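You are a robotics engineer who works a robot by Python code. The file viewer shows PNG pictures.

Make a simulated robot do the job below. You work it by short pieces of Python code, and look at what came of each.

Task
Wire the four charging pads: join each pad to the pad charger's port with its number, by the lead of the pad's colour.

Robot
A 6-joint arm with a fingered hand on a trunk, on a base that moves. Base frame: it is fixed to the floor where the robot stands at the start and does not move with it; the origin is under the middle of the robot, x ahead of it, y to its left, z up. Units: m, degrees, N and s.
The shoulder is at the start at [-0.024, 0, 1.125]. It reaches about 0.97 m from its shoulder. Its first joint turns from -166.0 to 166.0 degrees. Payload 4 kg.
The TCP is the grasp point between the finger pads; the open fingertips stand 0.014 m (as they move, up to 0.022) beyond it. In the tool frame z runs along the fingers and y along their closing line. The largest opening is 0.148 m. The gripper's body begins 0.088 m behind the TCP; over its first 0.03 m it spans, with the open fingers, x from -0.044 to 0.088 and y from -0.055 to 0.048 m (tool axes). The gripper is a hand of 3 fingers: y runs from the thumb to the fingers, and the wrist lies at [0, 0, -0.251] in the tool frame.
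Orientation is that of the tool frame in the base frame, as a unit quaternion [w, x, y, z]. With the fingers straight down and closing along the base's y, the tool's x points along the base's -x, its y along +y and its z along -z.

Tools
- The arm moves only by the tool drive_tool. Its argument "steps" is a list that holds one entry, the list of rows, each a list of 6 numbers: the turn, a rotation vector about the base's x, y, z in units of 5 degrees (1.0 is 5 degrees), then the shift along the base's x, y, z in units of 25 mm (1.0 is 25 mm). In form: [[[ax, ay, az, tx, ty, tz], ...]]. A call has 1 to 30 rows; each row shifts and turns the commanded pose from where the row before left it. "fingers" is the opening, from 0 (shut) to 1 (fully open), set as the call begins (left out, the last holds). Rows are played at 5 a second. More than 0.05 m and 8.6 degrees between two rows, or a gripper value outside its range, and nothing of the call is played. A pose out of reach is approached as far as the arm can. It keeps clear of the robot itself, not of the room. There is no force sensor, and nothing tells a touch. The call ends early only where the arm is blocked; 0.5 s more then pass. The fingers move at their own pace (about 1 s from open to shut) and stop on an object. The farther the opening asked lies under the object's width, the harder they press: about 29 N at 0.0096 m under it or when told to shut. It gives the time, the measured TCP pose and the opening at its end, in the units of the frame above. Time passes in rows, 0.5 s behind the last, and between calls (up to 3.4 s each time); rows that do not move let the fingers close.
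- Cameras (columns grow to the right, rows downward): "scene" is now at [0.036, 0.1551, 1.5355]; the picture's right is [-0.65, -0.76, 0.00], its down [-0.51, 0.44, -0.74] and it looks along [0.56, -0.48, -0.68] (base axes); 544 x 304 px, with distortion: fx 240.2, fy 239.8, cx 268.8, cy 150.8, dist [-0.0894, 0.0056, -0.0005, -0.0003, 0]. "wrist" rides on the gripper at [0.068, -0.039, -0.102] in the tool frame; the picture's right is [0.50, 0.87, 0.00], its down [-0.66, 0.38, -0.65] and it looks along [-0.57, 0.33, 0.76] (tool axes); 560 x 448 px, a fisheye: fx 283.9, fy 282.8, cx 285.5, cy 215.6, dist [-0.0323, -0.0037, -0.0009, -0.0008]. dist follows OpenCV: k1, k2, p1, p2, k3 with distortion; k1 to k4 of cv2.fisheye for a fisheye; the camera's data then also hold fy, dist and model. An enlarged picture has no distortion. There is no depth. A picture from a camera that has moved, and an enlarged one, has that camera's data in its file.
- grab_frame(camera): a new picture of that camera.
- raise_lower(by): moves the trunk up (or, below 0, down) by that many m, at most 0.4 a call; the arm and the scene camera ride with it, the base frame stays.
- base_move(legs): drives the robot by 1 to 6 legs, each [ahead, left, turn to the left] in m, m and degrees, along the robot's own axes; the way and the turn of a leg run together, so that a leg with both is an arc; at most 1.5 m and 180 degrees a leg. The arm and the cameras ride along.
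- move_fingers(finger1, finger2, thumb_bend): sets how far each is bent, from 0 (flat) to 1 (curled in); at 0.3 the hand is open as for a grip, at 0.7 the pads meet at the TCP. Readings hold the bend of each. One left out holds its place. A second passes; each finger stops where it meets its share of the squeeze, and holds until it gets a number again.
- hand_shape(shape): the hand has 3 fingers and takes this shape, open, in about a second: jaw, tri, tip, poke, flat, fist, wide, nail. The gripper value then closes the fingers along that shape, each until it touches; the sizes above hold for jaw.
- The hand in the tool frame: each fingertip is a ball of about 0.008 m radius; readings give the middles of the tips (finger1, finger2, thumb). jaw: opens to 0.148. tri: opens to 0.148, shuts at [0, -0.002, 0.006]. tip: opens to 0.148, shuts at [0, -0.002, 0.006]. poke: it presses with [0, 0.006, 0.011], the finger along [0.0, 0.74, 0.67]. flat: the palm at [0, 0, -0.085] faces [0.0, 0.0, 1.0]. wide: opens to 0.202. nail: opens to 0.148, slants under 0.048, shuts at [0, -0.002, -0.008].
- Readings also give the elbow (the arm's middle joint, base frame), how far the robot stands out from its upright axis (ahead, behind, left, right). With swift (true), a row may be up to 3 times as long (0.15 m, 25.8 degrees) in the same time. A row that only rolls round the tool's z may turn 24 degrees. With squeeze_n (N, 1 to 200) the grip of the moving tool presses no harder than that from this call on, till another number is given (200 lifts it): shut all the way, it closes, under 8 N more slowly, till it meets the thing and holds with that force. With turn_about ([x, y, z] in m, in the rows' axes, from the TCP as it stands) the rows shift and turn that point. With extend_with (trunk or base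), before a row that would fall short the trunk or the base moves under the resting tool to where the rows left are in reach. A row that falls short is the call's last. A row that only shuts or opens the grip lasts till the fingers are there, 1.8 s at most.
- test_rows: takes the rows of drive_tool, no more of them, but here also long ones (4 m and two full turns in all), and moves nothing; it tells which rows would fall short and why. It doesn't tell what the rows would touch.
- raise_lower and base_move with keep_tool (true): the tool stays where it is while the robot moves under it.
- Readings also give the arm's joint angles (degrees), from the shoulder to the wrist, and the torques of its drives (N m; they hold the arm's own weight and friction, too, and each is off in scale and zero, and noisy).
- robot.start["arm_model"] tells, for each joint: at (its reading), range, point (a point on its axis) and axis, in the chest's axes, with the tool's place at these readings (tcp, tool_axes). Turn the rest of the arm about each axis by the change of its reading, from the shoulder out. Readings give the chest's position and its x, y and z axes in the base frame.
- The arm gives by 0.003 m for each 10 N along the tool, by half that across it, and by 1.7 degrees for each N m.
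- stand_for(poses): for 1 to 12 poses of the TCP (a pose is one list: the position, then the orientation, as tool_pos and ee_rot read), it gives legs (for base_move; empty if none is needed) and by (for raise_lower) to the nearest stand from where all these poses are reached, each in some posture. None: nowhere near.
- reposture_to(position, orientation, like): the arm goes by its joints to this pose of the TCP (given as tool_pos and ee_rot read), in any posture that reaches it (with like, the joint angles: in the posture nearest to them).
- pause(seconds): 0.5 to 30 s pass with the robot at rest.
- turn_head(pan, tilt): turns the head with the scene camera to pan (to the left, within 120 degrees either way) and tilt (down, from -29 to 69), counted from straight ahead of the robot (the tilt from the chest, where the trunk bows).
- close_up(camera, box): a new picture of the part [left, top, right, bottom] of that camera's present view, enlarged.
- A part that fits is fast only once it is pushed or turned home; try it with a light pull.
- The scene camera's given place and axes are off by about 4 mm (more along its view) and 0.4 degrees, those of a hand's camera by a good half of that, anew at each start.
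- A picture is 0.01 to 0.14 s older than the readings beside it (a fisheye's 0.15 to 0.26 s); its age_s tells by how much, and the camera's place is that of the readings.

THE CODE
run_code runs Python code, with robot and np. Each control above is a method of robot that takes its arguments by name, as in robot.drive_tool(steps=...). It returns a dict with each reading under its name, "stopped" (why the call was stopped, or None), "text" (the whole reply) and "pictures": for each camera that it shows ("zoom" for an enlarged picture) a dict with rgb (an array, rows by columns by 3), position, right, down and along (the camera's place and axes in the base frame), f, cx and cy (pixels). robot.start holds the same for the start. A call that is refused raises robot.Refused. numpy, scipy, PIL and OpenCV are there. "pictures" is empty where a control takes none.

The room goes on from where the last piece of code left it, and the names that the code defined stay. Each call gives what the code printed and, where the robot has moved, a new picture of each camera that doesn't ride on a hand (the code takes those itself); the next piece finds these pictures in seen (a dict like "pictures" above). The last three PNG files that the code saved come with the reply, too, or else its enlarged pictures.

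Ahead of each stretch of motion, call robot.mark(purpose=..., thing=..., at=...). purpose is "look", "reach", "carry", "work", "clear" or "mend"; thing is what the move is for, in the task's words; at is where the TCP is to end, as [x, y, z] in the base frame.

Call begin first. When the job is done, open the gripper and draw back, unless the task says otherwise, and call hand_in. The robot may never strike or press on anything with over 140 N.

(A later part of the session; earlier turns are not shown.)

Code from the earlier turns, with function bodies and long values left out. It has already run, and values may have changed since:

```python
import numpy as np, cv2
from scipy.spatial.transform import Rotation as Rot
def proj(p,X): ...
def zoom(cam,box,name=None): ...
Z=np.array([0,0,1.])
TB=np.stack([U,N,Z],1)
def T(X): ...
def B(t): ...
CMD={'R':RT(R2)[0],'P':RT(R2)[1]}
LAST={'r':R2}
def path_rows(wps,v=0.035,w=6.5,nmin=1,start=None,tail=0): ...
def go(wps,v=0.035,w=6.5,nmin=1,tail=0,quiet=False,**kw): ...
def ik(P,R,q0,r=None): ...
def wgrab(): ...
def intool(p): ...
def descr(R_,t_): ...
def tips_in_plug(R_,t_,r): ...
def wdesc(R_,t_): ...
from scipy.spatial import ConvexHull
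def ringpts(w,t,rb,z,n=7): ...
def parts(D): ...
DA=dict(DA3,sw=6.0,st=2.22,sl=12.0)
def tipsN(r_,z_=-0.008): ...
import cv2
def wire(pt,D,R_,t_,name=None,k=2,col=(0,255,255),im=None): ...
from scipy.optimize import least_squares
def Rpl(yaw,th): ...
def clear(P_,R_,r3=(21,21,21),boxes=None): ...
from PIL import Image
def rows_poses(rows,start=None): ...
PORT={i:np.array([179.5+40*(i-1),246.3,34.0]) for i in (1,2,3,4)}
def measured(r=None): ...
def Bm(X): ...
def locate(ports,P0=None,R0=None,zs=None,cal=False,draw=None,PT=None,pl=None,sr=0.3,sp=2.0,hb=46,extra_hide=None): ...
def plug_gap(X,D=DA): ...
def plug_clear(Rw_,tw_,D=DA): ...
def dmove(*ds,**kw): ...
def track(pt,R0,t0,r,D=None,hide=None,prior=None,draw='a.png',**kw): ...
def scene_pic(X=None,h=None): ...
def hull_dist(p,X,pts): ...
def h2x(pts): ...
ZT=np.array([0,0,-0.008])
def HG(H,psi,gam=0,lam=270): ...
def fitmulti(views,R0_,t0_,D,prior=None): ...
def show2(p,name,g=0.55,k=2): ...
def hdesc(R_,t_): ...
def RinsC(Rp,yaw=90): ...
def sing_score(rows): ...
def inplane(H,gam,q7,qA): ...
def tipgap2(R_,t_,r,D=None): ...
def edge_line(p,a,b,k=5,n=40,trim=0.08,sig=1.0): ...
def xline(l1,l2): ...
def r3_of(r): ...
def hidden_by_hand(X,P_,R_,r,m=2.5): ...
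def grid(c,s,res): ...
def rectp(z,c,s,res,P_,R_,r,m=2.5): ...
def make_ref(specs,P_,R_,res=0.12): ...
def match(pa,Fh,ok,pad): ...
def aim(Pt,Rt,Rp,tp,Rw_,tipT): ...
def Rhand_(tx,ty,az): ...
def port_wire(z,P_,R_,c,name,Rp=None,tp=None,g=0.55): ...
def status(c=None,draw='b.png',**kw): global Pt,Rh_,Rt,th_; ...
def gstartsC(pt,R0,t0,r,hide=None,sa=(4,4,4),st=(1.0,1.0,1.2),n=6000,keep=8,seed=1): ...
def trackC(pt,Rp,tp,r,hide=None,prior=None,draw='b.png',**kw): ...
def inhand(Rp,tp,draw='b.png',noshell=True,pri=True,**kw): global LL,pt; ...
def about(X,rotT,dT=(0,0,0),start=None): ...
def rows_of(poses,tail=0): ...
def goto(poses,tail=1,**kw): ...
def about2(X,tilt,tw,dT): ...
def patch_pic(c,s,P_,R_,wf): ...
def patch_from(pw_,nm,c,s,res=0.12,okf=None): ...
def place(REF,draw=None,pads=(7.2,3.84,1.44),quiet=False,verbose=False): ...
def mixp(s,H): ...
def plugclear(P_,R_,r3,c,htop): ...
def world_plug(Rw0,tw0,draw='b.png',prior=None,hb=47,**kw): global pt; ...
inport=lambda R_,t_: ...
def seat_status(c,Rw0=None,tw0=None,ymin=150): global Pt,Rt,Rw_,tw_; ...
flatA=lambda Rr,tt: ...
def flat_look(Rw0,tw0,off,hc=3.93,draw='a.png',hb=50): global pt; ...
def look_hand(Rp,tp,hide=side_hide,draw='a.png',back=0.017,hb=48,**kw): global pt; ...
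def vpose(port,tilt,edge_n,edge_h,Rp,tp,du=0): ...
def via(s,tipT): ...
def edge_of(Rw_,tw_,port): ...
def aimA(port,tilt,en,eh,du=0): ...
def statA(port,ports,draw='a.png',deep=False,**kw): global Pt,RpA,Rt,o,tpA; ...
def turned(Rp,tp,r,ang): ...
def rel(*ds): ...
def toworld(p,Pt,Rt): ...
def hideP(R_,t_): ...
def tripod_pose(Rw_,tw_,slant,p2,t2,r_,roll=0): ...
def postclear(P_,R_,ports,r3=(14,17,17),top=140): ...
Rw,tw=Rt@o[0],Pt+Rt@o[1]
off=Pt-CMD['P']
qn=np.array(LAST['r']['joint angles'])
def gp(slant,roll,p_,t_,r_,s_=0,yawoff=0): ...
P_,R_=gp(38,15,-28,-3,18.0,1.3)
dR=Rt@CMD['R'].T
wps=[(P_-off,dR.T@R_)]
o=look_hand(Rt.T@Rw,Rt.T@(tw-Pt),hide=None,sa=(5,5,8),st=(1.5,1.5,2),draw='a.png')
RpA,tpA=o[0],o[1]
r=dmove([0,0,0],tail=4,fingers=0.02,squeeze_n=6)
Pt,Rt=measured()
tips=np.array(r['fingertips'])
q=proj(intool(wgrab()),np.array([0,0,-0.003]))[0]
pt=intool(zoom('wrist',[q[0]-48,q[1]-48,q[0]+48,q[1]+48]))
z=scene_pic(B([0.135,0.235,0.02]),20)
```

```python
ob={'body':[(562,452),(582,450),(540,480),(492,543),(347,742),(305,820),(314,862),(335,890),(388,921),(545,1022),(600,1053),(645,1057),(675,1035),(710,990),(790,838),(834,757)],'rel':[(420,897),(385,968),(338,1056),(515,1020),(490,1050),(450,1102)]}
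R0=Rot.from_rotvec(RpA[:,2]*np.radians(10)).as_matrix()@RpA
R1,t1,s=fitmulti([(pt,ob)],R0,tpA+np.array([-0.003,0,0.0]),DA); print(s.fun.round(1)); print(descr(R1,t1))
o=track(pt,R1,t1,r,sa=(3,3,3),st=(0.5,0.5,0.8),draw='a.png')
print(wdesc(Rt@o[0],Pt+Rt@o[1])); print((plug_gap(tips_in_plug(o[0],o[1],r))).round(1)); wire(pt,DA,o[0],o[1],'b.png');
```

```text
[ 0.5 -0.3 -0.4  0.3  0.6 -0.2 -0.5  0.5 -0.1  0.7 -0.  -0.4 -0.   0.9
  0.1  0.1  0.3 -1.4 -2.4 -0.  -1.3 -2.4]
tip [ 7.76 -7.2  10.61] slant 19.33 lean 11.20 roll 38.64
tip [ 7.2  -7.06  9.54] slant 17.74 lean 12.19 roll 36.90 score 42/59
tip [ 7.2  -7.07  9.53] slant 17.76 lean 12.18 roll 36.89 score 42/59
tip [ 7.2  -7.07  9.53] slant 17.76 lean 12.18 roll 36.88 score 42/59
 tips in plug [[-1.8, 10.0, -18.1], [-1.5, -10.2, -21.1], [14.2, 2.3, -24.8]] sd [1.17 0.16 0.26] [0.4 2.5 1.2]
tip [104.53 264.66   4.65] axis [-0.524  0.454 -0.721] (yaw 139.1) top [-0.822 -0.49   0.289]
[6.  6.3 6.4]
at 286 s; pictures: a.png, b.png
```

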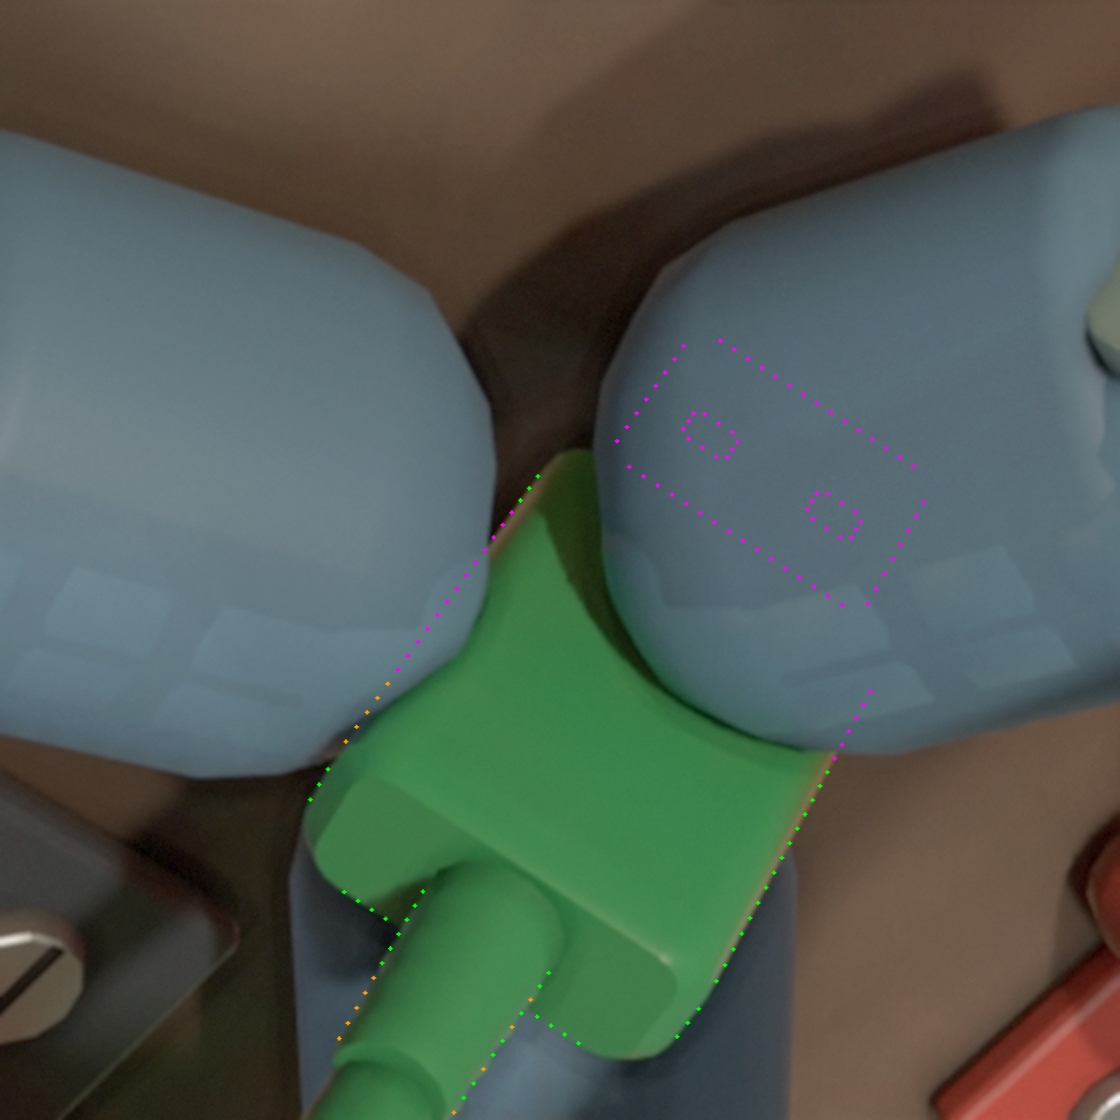

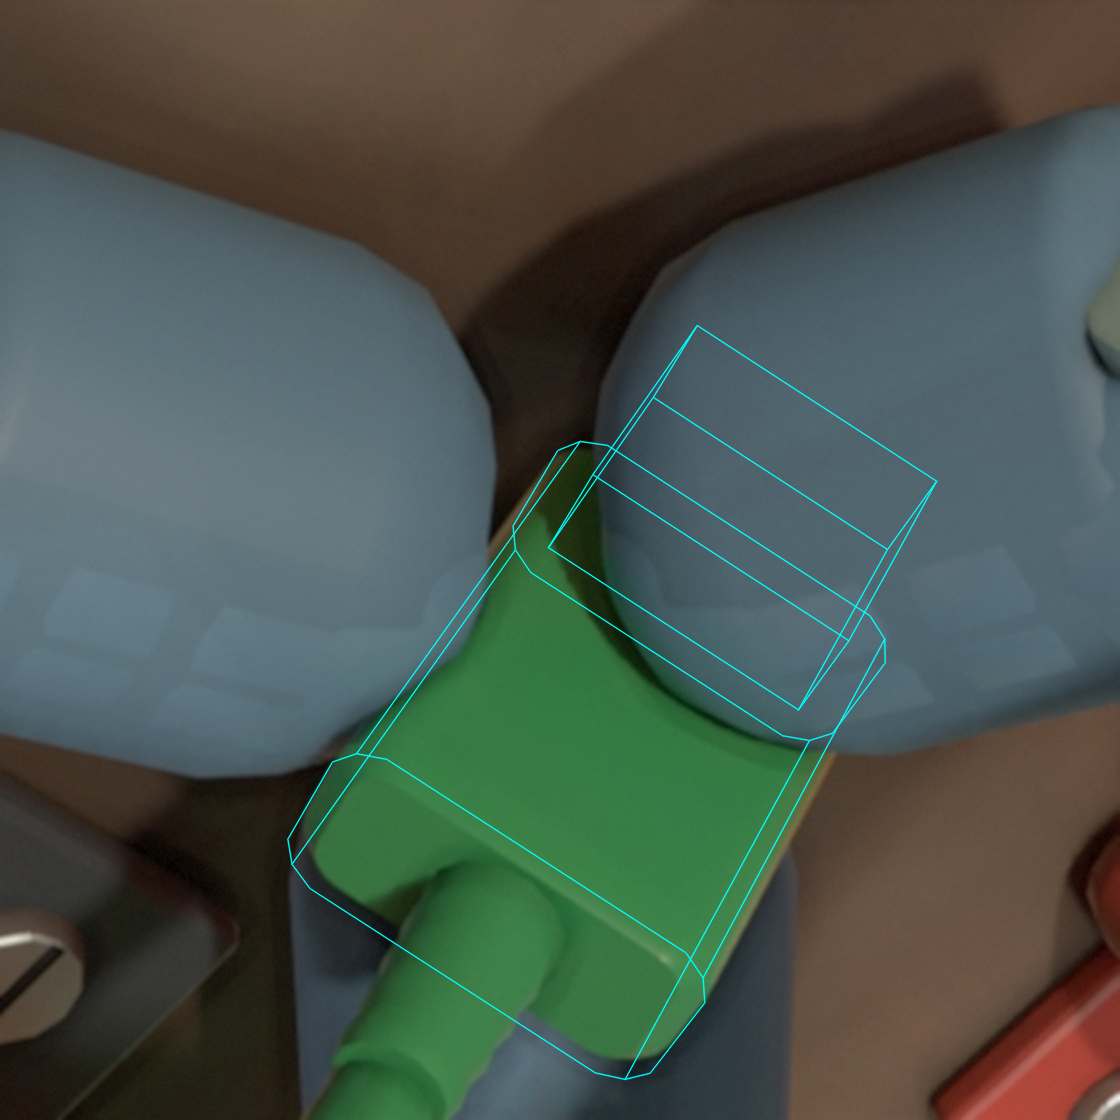

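```python
RpA,tpA=o[0],o[1]
print(ZT, (T(CMD['P']+CMD['R']@ZT)*1000).round(1))
H0=T(CMD['P']+CMD['R']@ZT)*1000
w1=(CMD['P']+TB@np.array([-3,0,22])/1000,CMD['R'])
wps=[w1,HG([122,243,62],135,8,150+180),HG([150,238,70],90,0),HG([176,240,68],55,3,90)]
for P_,R_ in wps: print((R_[:,2]@TB).round(2),(R_@RpA[:,1]@TB).round(2),(R_@RpA[:,2]@TB).round(2))
rows=path_rows(wps,v=0.009,w=6.5,tail=3); q=np.array(LAST['r']['joint angles'])
for P_,R_ in rows_poses(rows)[:-3]:
    q,e=ik(P_,R_,q); print((T(P_+R_@ZT)*1000).round(1),plug_clear(R_@RpA,P_+R_@tpA),clear(P_,R_,(11,12,12)),postclear(P_,R_,[3]),q)
```

```text
[ 0.     0.    -0.008] [115.1 251.1  18.3]
[-0.32  0.23 -0.92] [-0.82 -0.49  0.29] [-0.53  0.46 -0.71]
[-0.12  0.07 -0.99] [-0.96  0.14  0.25] [-0.17  0.42 -0.89]
[ 0.  0. -1.] [-0.59  0.8   0.12] [ 0.21  0.3  -0.93]
[ 0.   -0.05 -1.  ] [-0.02  1.    0.07] [ 0.34  0.07 -0.94]
[114.6 251.1  21.7] {} {'charger': (4.9, 27), 'flangeL': (7.7, 43), 'table': 8.2} {3: (81, 77)} [ -4.4  48.6   0.   88.2  41.4  26.2 -52.2]
[113.6 251.1  29.3] {} {'charger': (7.4, 24), 'flangeL': (14.8, 43), 'table': 15.8} {3: (84, 78)} [ -4.5  47.7   0.   88.4  40.5  26.6 -51.1]
[112.8 250.9  37.3] {} {'charger': (11.1, 24), 'table': 24.0} {3: (86, 79)} [ -4.7  46.8   0.   88.6  38.9  27.1 -48.6]
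[113.3 250.   42.8] {} {'charger': (12.4, 24), 'table': 30.6} {3: (84, 79)} [ -5.2  46.1   0.   88.3  34.2  27.6 -40.1]
[114.8 248.7  46.4] {} {'charger': (12.2, 24), 'table': 34.9} {3: (80, 77)} [ -5.9  45.8   0.   87.5  27.4  28.7 -27.6]
[116.4 247.3  50. ] {} {'charger': (13.3, 24), 'table': 39.1} {3: (76, 76)} [ -6.6  45.6   0.   86.3  21.3  30.5 -15.7]
[118.  246.   53.5] {} {'table': 43.2} {3: (73, 74)} [-7.1 45.7  0.  84.9 16.2 33.1 -4.8]
[119.7 244.8  57.1] {} {'table': 47.3} {3: (71, 70)} [-7.6 45.9  0.  83.1 12.1 36.1  5. ]
[121.5 243.5  60.4] {} {'table': 50.6} {3: (69, 67)} [-8.  46.2  0.  81.3  9.1 39.3 13.7]
[124.3 242.6  62.6] {} {'table': 52.9} {3: (67, 63)} [-8.2 46.4  0.  80.3  7.  41.3 21.6]
[128.1 241.8  63.8] {} {'table': 54.2} {3: (64, 59)} [-8.3 46.3  0.  80.   5.3 41.9 29.1]
[131.9 241.1  64.9] {} {'table': 55.4} {3: (63, 56)} [-8.3 46.3  0.  79.8  3.7 42.7 36.5]
[135.8 240.4  66. ] {} {'table': 56.7} {3: (62, 54)} [-8.3 46.3  0.  79.4  2.3 43.7 43.7]
[139.6 239.8  67.1] {} {'table': 57.9} {3: (63, 53)} [-8.3 46.5  0.  78.8  1.1 44.8 50.8]
[143.5 239.1  68.2] {} {'table': 59.2} {3: (64, 54)} [-8.3 46.6  0.  78.2 -0.  46.1 57.7]
[147.4 238.5  69.2] {} {'table': 60.5} {3: (66, 55)} [-8.2 46.9  0.  77.4 -0.9 47.5 64.4]
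[151.6 238.2  69.7] {} {'table': 61.1} {3: (65, 57)} [-8.  47.2  0.  76.7 -1.4 48.8 70.6]
[156.1 238.5  69.5] {} {'table': 60.8} {3: (64, 58)} [-7.6 47.5  0.  76.  -1.4 49.7 76.5]
[160.7 238.8  69.2] {} {'table': 60.4} {3: (63, 60)} [-7.1 47.8  0.  75.4 -1.3 50.5 82.3]
[165.4 239.2  68.8] {'charger': 15.0} {'table': 59.9} {3: (63, 62)} [-6.7 48.1  0.  74.8 -1.2 51.4 88. ]
[170.  239.5  68.5] {'charger': 14.6} {'table': 59.5} {3: (61, 63)} [-6.2 48.5  0.  74.1 -0.9 52.2 93.6]
[174.1 239.9  68.1] {'charger': 14.3} {'table': 59.1} {3: (54, 55)} [-5.8 48.8  0.  73.6 -0.7 52.9 98.5]
[176. 240.  68.] {'charger': 14.2} {'table': 58.9} {3: (51, 51)} [ -5.6  48.9   0.   73.3  -0.6  53.2 100.7]
at 286 s; pictures: none, as the robot has not moved
```

```python
wps=[w1,HG([122,243,62],135,8,150+180),HG([156,238,68],72,4,0)]
robot.mark(purpose='carry',thing='green lead, wide plug to port 1',at=[float(x) for x in Bm([179.5,246,48])[0]])
r=go(wps,v=0.009,w=6.5,tail=3,fingers=0.02,squeeze_n=10)
w=wgrab(); show2(w,'c.png',0.6,2)
o=look_hand(RpA,tpA,hide=None,sa=(7,7,5),st=(0.8,0.8,1.0),piv=-0.02,draw='a.png')
Pt,Rt=measured()
print(wdesc(Rt@o[0],Pt+Rt@o[1])); print((plug_gap(tips_in_plug(o[0],o[1],r))).round(1))
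z=scene_pic(B([0.17,0.235,0.05]),20); wire(z,DA,Rt@o[0],Pt+Rt@o[1],'b.png');
```

```text
t 290.3 tcp(T) [156.1656 240.1221  60.8   ] err mm(T) [0.7237 2.1221 0.7805] rot err [ 0.0746 -0.1893 -0.1661] stopped None
 bend [0.74, 0.73, 0.62] tips [[0.0097, 0.0044, -0.0092], [-0.0097, 0.0052, -0.0085], [-0.0008, -0.0086, -0.0102]] 
 q [-6.1, 47.0, 0.0, 77.2, 4.0, 47.8, 81.2] tau [1.12, -24.22, 0.57, -5.93, 0.05, -0.26, -0.14]
tip [ 7.   -2.42 11.5 ] slant 4.69 lean 3.16 roll 32.01 score 36/53
tip [ 6.98 -2.44 11.5 ] slant 4.72 lean 3.12 roll 32.09 score 35/52
tip [ 6.79 -2.47 11.42] slant 4.69 lean 2.88 roll 31.89 score 35/54
 tips in plug [[0.7, 12.0, -20.4], [0.5, -7.4, -20.4], [13.8, 2.0, -23.0]] sd [0.44 0.2  0.41] [0.4 1.  1.6]
tip [162.79 240.26  48.84] axis [ 0.012  0.062 -0.998] (yaw 79.4) top [-0.236  0.97   0.057]
[8.1 3.5 6.1]
at 290 s; pictures: scene, c.png, a.png, b.png
```

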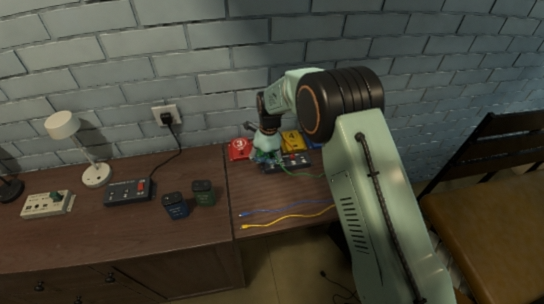

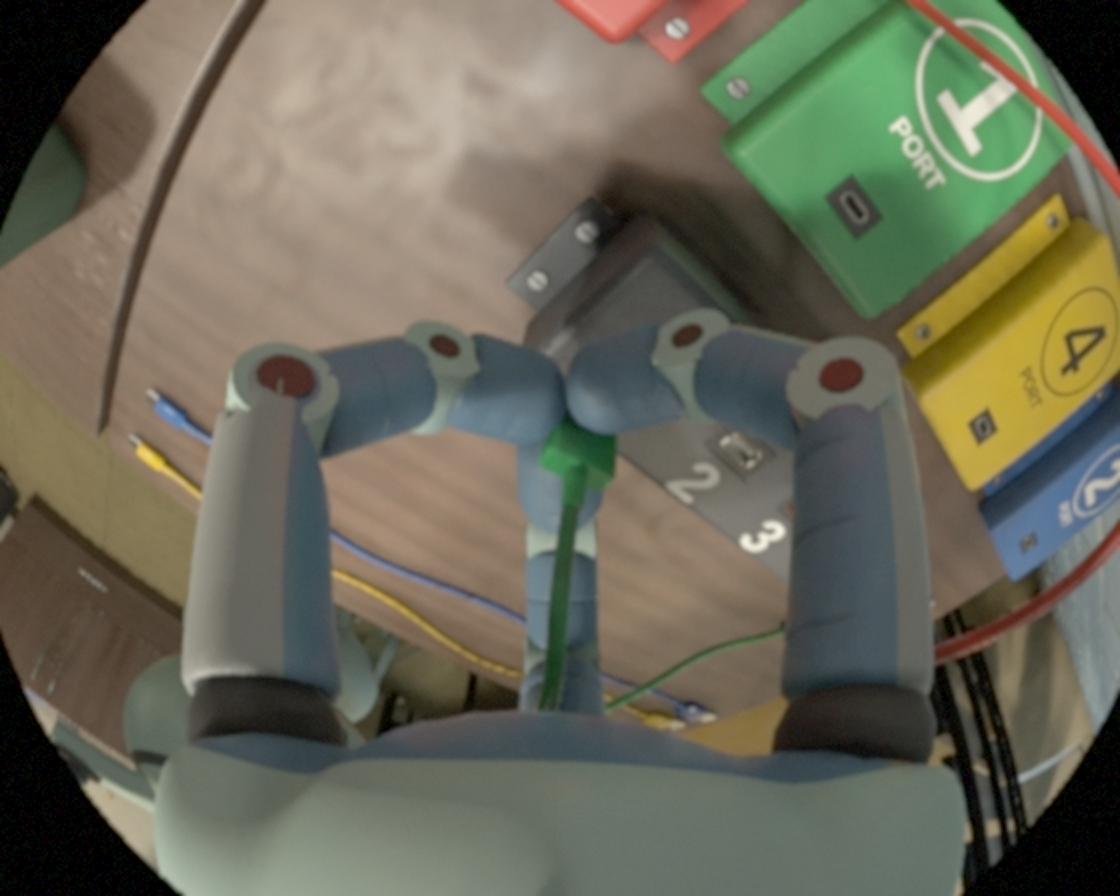

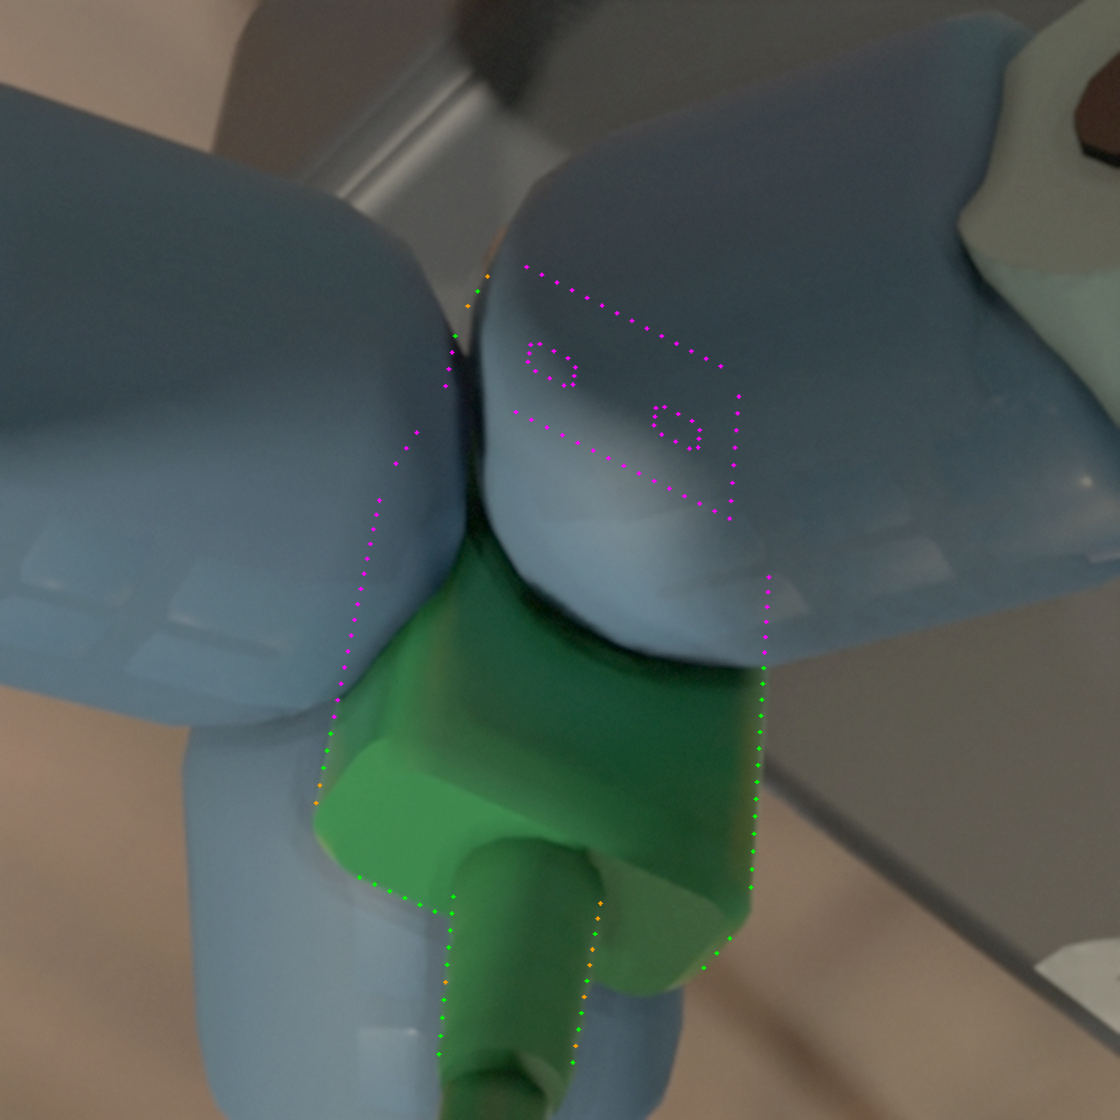

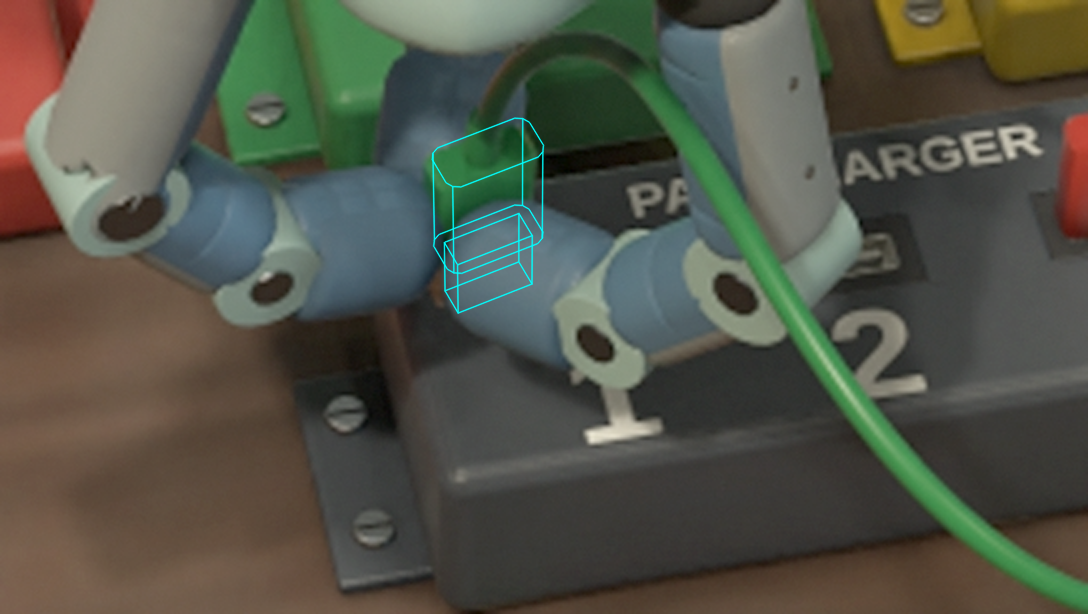

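```python
RpA,tpA=o[0],o[1]
Pt,Rt=locate([2],draw='a.png',sr=0.1)
q=proj(intool(wgrab()),tpA-RpA[:,2]*0.028)[0]; ptw=intool(zoom('wrist',[q[0]-34,q[1]-34,q[0]+34,q[1]+34])); show2(ptw,'b.png',0.55,2)
z=scene_pic(B([0.172,0.23,0.06]),10); show2(z,'c.png',0.55,2)
```

```text
locate: true-read [-0.9  -0.68 -0.51] rot [-0.  0. -0.] sd [1.27 0.63 1.42] inl 18/18 true-cmd [-0.17  1.44  0.27] 
at 290 s; pictures: a.png, b.png, c.png
```

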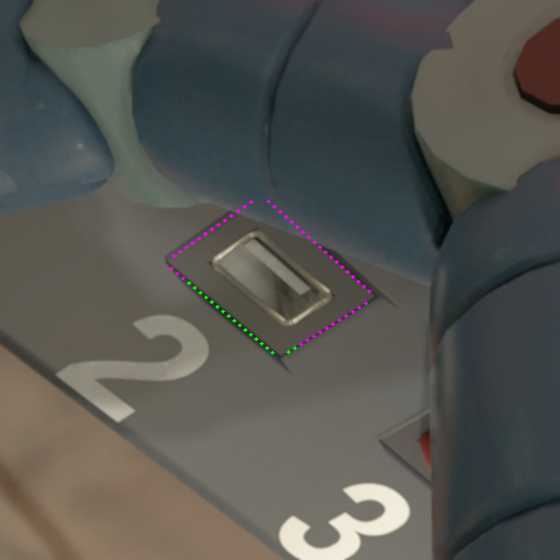

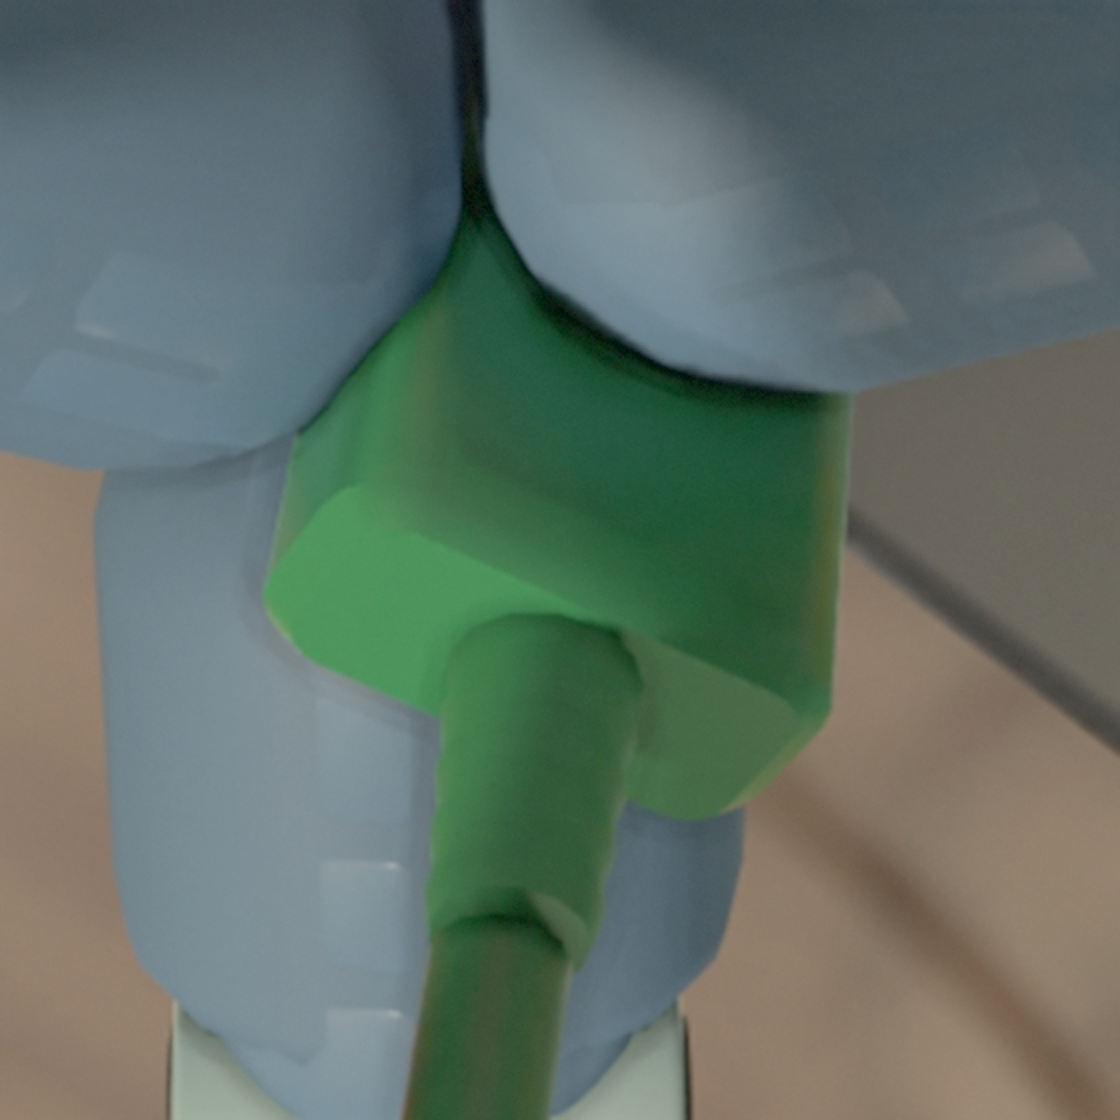

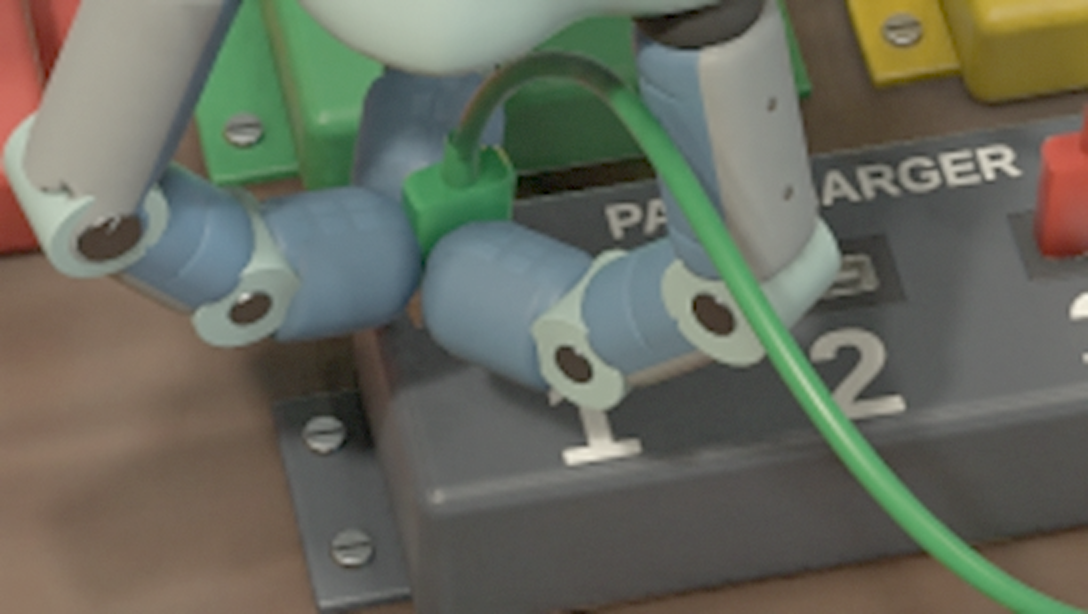

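```python
def partsA(D=DA):
    PP=parts(D); L=D['sl']+D['bl']; cr=D['cr']
    PP['rear']=np.array(ringpts(D['bw']-cr,D['bt']-cr,D['rb']-cr,-L)); return PP
def fitA(views,R0_,t0_,prior=None,D=DA):
    PP=partsA(D)
    def f(x):
        R_=Rot.from_rotvec(np.radians(x[3:])).as_matrix()@R0_; t_=t0_+x[:3]/1000; res=[]
        for p,ob,sg in views:
            for nm,pts in ob.items(): res+=list(hull_dist(p,t_+PP[nm]/1000@R_.T,h2x(pts))/sg)
        return np.array(res+(list(prior(R_,t_)) if prior else []))
    s=least_squares(f,np.zeros(6),loss='soft_l1'); x=s.x
    s.sd=np.sqrt(np.diag(np.linalg.inv(s.jac.T@s.jac)))
    return Rot.from_rotvec(np.radians(x[3:])).as_matrix()@R0_,t0_+x[:3]/1000,s
def totool(p,Pt,Rt):
    q=dict(p); q.update(position=Rt.T@(np.array(p['position'])-Pt),right=Rt.T@np.array(p['right']),down=Rt.T@np.array(p['down']),along=Rt.T@np.array(p['along'])); return q
def drawA(p,R_,t_,name,k=2,g=0.55,D=DA):
    im=cv2.resize((255*(p['rgb']/255.)**g).astype(np.uint8),None,fx=k,fy=k,interpolation=cv2.INTER_CUBIC)
    for nm,X in partsA(D).items():
        q=(proj(p,t_+X/1000@R_.T)+0.5)*k-0.5; h=q[ConvexHull(q).vertices]
        cv2.polylines(im,[np.round(h*16).astype(np.int32)],True,{'body':(0,255,255),'shell':(255,255,0),'rel':(255,128,255),'rear':(255,80,80)}[nm],1,cv2.LINE_AA,4)
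    if name: Image.fromarray(im).save(name)
    return im
obw={'body':[(298,435),(282,510),(268,585),(266,600),(275,622),(305,655),(370,686),(436,714),(632,803),(680,819),(725,812),(760,790),(800,750),(829,715),(836,600),(843,500),(851,400)],
     'rear':[(310,520),(430,535),(520,578),(660,645),(720,673),(780,700),(797,718)],
     'rel':[(447,665),(440,760),(428,890),(638,680),(620,800),(603,910),(480,622),(560,614)]}
obs={'body':[(405,182),(425,168),(443,163),(497,147),(512,168),(512,213),(407,212)],'shell':[(410,305),(415,325)]}
zt=totool(z,Pt,Rt); r=LAST['r']
def gap_prior(R_,t_): X=tips_in_plug(R_,t_,r); return [(X[0,1]+X[1,1])/2/0.7]
for vs,pr_0 in (([(ptw,obw,1.5)],None),([(ptw,obw,1.5)],gap_prior),([(ptw,obw,1.5),(zt,obs,2.5)],gap_prior)):
    R1,t1,s=fitA(vs,RpA,tpA,pr_0); print(descr(R1,t1),s.sd.round(2),tips_in_plug(R1,t1,r).round(1).tolist(),s.cost.round(1)); print('  ',wdesc(Rt@R1,Pt+Rt@t1))
print(s.fun.round(1))
drawA(ptw,R1,t1,'b.png'); drawA(zt,R1,t1,'c.png');
```

```text
tip [ 6.37 -3.03 11.71] slant 5.92 lean 1.57 roll 31.38 [0.52 0.33 0.32 0.41 0.64 0.63] [[0.8, 11.8, -20.2], [0.4, -7.6, -20.9], [13.9, 1.8, -23.0]] 18.5
   tip [161.47 240.35  48.15] axis [-0.008  0.091 -0.996] (yaw 95.1) top [-0.224  0.97   0.09 ]
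tip [ 6.1  -3.17 11.54] slant 6.04 lean 1.35 roll 31.20 [0.53 0.34 0.34 0.41 0.64 0.64] [[0.8, 11.6, -20.0], [0.3, -7.8, -20.8], [13.8, 1.5, -22.8]] 20.6
   tip [161.27 240.57  48.32] axis [-0.011  0.094 -0.996] (yaw 96.7) top [-0.221  0.971  0.094]
tip [ 5.77 -3.33 11.34] slant 6.15 lean 1.07 roll 30.94 [0.37 0.23 0.22 0.33 0.55 0.6 ] [[0.7, 11.4, -19.8], [0.2, -8.0, -20.6], [13.7, 1.3, -22.5]] 21.4
   tip [161.02 240.83  48.55] axis [-0.015  0.097 -0.995] (yaw 98.8) top [-0.216  0.971  0.098]
[-0.8 -0.6 -1.  -1.  -1.4  0.8  1.   0.4  0.4 -0.4 -0.5 -0.2  0.   0.2
 -0.6 -0.4  0.1 15.7  0.4  0.1 -0.3 -0.3  0.2  0.6  0.7  0.   0.  -0.7
 -0.3  0.4  0.5 -0.2 -0.   0.4  0.1  0.4  0.1 -0.4 -0.8  0.3  0.6  2.4]
at 290 s; pictures: b.png, c.png
```

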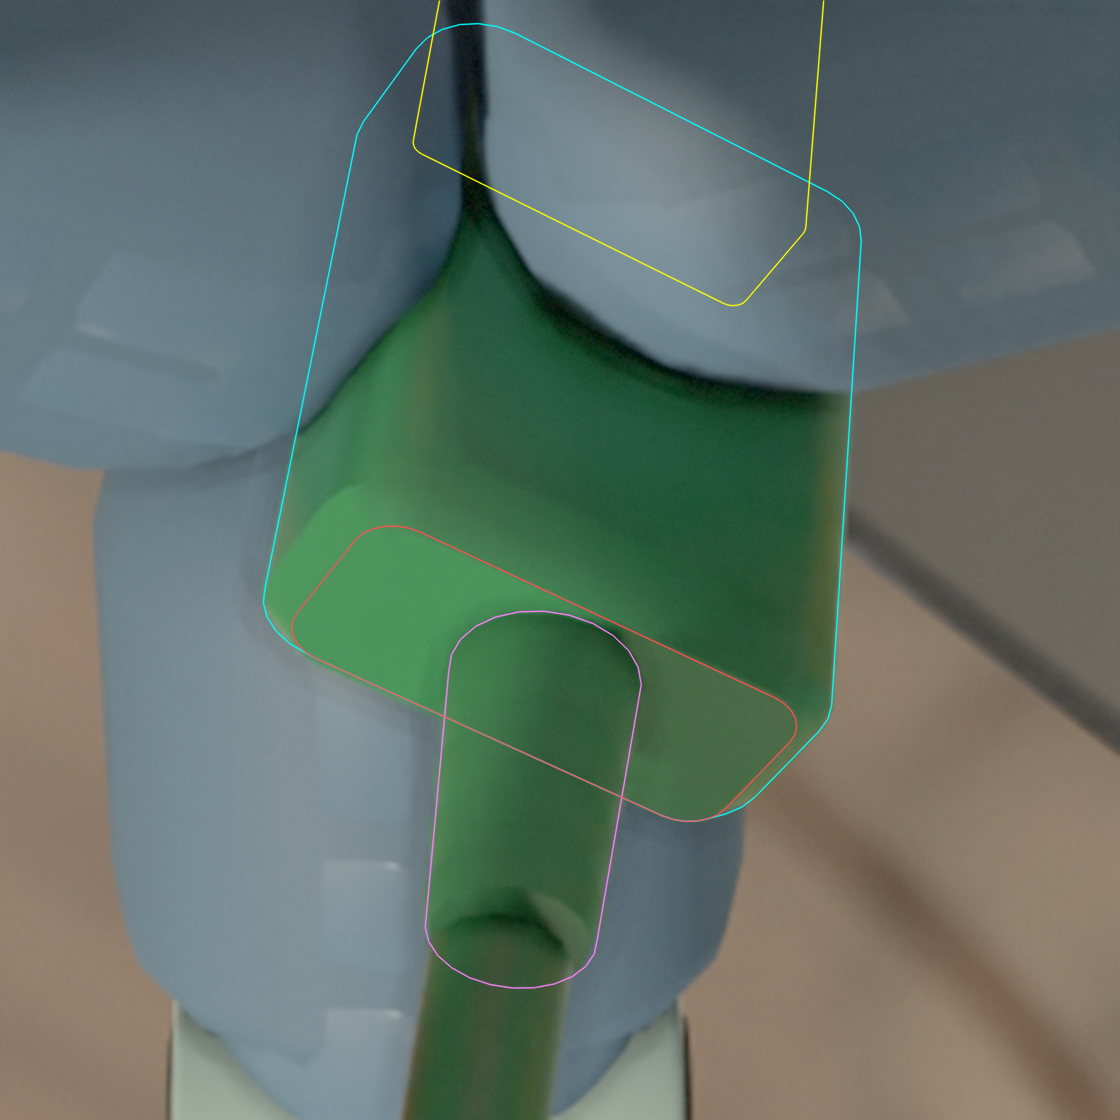

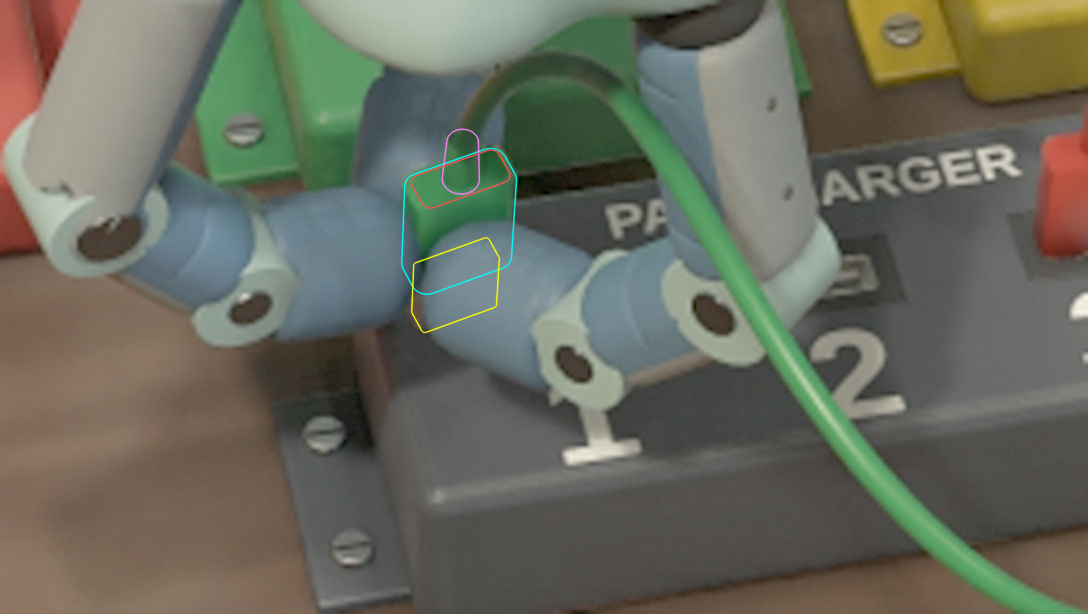

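```python
RpA,tpA=R1,t1
def Rtilt(th,sl,tw=0):
    """plug nose-down; th>0: rear toward the robot; sl>0: rear to the left (left corner low)"""
    return Rot.from_rotvec(Z*np.radians(tw)).as_matrix()@Rot.from_rotvec(-TB[:,1]*np.radians(sl)).as_matrix()@Rpl(90,90-th)
def corners(Rw_,tw_,port):
    sg=np.sign(Rw_[:,0]@TB[:,0]); C={}
    for nm,a,b in (('nearL',-1,-1),('nearR',1,-1),('farL',-1,1),('farR',1,1)):
        C[nm]=(T(tw_+Rw_@np.array([a*sg*DA['sw'],b*DA['st'],0])/1000)*1000-PORT[port]).round(2)
    return C
def tip_for(Rw_,port,c,which=(-1,-1)):
    sg=np.sign(Rw_[:,0]@TB[:,0]); return PORT[port]+np.array(c,float)-(Rw_@np.array([which[0]*sg*DA['sw'],which[1]*DA['st'],0]))@TB
Rg=Rtilt(14,5); tipT=tip_for(Rg,1,[-4.5,-0.9,3.0]); print(corners(Rg,Bm(tipT)[0],1))
Pc,Rc=aim(Pt,Rt,RpA,tpA,Rg,tipT)
print((Rc[:,2]@TB).round(2),clear(Pc,Rc,(11,11,9)),clear(Pc-Z*0.012,Rc,(11,11,9)),postclear(Pc,Rc,[3]),ik(Pc,Rc,np.array(LAST['r']['joint angles'])))
# baseline of the automatic fit, for later changes
tmid=tips_in_plug(RpA,tpA,r)[:2,1].mean(); tipsT=np.array(r['fingertips'])
def tprior(R_,t_): return [(((tipsT[:2].mean(0)-t_)@R_[:,1])*1000-tmid)/0.15]
base=track(ptw,RpA,tpA,r,prior=tprior,sa=(1,1,1),st=(0.2,0.2,0.2),piv=-0.02,draw='a.png')
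robot.mark(purpose='carry',thing='green lead, wide plug to port 1',at=[float(x) for x in Pc])
mid_=(CMD['P']+(Pc-CMD['P'])*np.array([0.7,0.7,0.3]),Rot.from_matrix([CMD['R'],Rc,Rc]).mean().as_matrix())
r=go([mid_,(Pc,Rc)],v=0.005,w=4,tail=3)
w=wgrab(); show2(w,'a.png',0.6,2)
ptw0=ptw
q=proj(intool(w),tpA-RpA[:,2]*0.028)[0]; ptw=intool(zoom('wrist',[q[0]-34,q[1]-34,q[0]+34,q[1]+34])); drawA(ptw,RpA,tpA,'b.png')
Pt,Rt=locate([2],sr=0.1)
z=scene_pic(B([0.19,0.235,0.05]),10); drawA(totool(z,Pt,Rt),RpA,tpA,'c.png')
print(corners(Rt@RpA,Pt+Rt@tpA,1))
```

```text
{'nearL': array([-4.5, -0.9,  3. ]), 'nearR': array([ 7.45, -0.9 ,  4.05]), 'farL': array([-4.59,  3.41,  4.07]), 'farR': array([7.36, 3.41, 5.12])}
[ 0.01  0.16 -0.99] {'charger': (12.7, 19), 'table': 46.7} {'charger': (0.7, 19), 'table': 34.7} {3: (55, 55)} (array([-6.4, 44.1,  0. , 86.7, -4.6, 32.6, 99.6]), 0.0)
tip [ 5.63 -3.19 11.25] slant 5.93 lean 0.89 roll 31.24 score 32/57
tip [ 5.62 -3.2  11.26] slant 5.95 lean 0.86 roll 31.30 score 32/57
tip [ 5.62 -3.2  11.26] slant 5.95 lean 0.86 roll 31.30 score 32/57
 tips in plug [[0.5, 11.4, -19.7], [0.1, -8.0, -20.5], [13.6, 1.3, -22.4]] sd [0.54 0.27 0.2 ] [0.7 1.3 0.9]
t 292.4 tcp(T) [174.7764 245.6029  49.4   ] err mm(T) [0.5047 1.3089 0.5233] rot err [ 0.0319  0.2253 -0.2521] stopped None
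 bend [0.74, 0.73, 0.63] tips [[0.0094, 0.0037, -0.0097], [-0.0097, 0.0052, -0.0085], [-0.0005, -0.0077, -0.0102]] 
 q [-6.4, 44.2, 0.0, 86.4, -4.4, 32.8, 99.7] tau [0.84, -22.58, 0.42, -5.46, -0.05, -0.38, -0.1]
locate: true-read [-0.   -0.1   0.05] rot [-0. -0. -0.] sd [2.   0.81 1.83] inl 3/3 true-cmd [0.5  1.21 0.57] 
{'nearL': array([-3.91, -1.14,  3.29]), 'nearR': array([ 8.05, -1.15,  4.25]), 'farL': array([-3.99,  3.17,  4.36]), 'farR': array([7.97, 3.15, 5.32])}
at 292 s; pictures: scene, a.png, b.png, c.png
```

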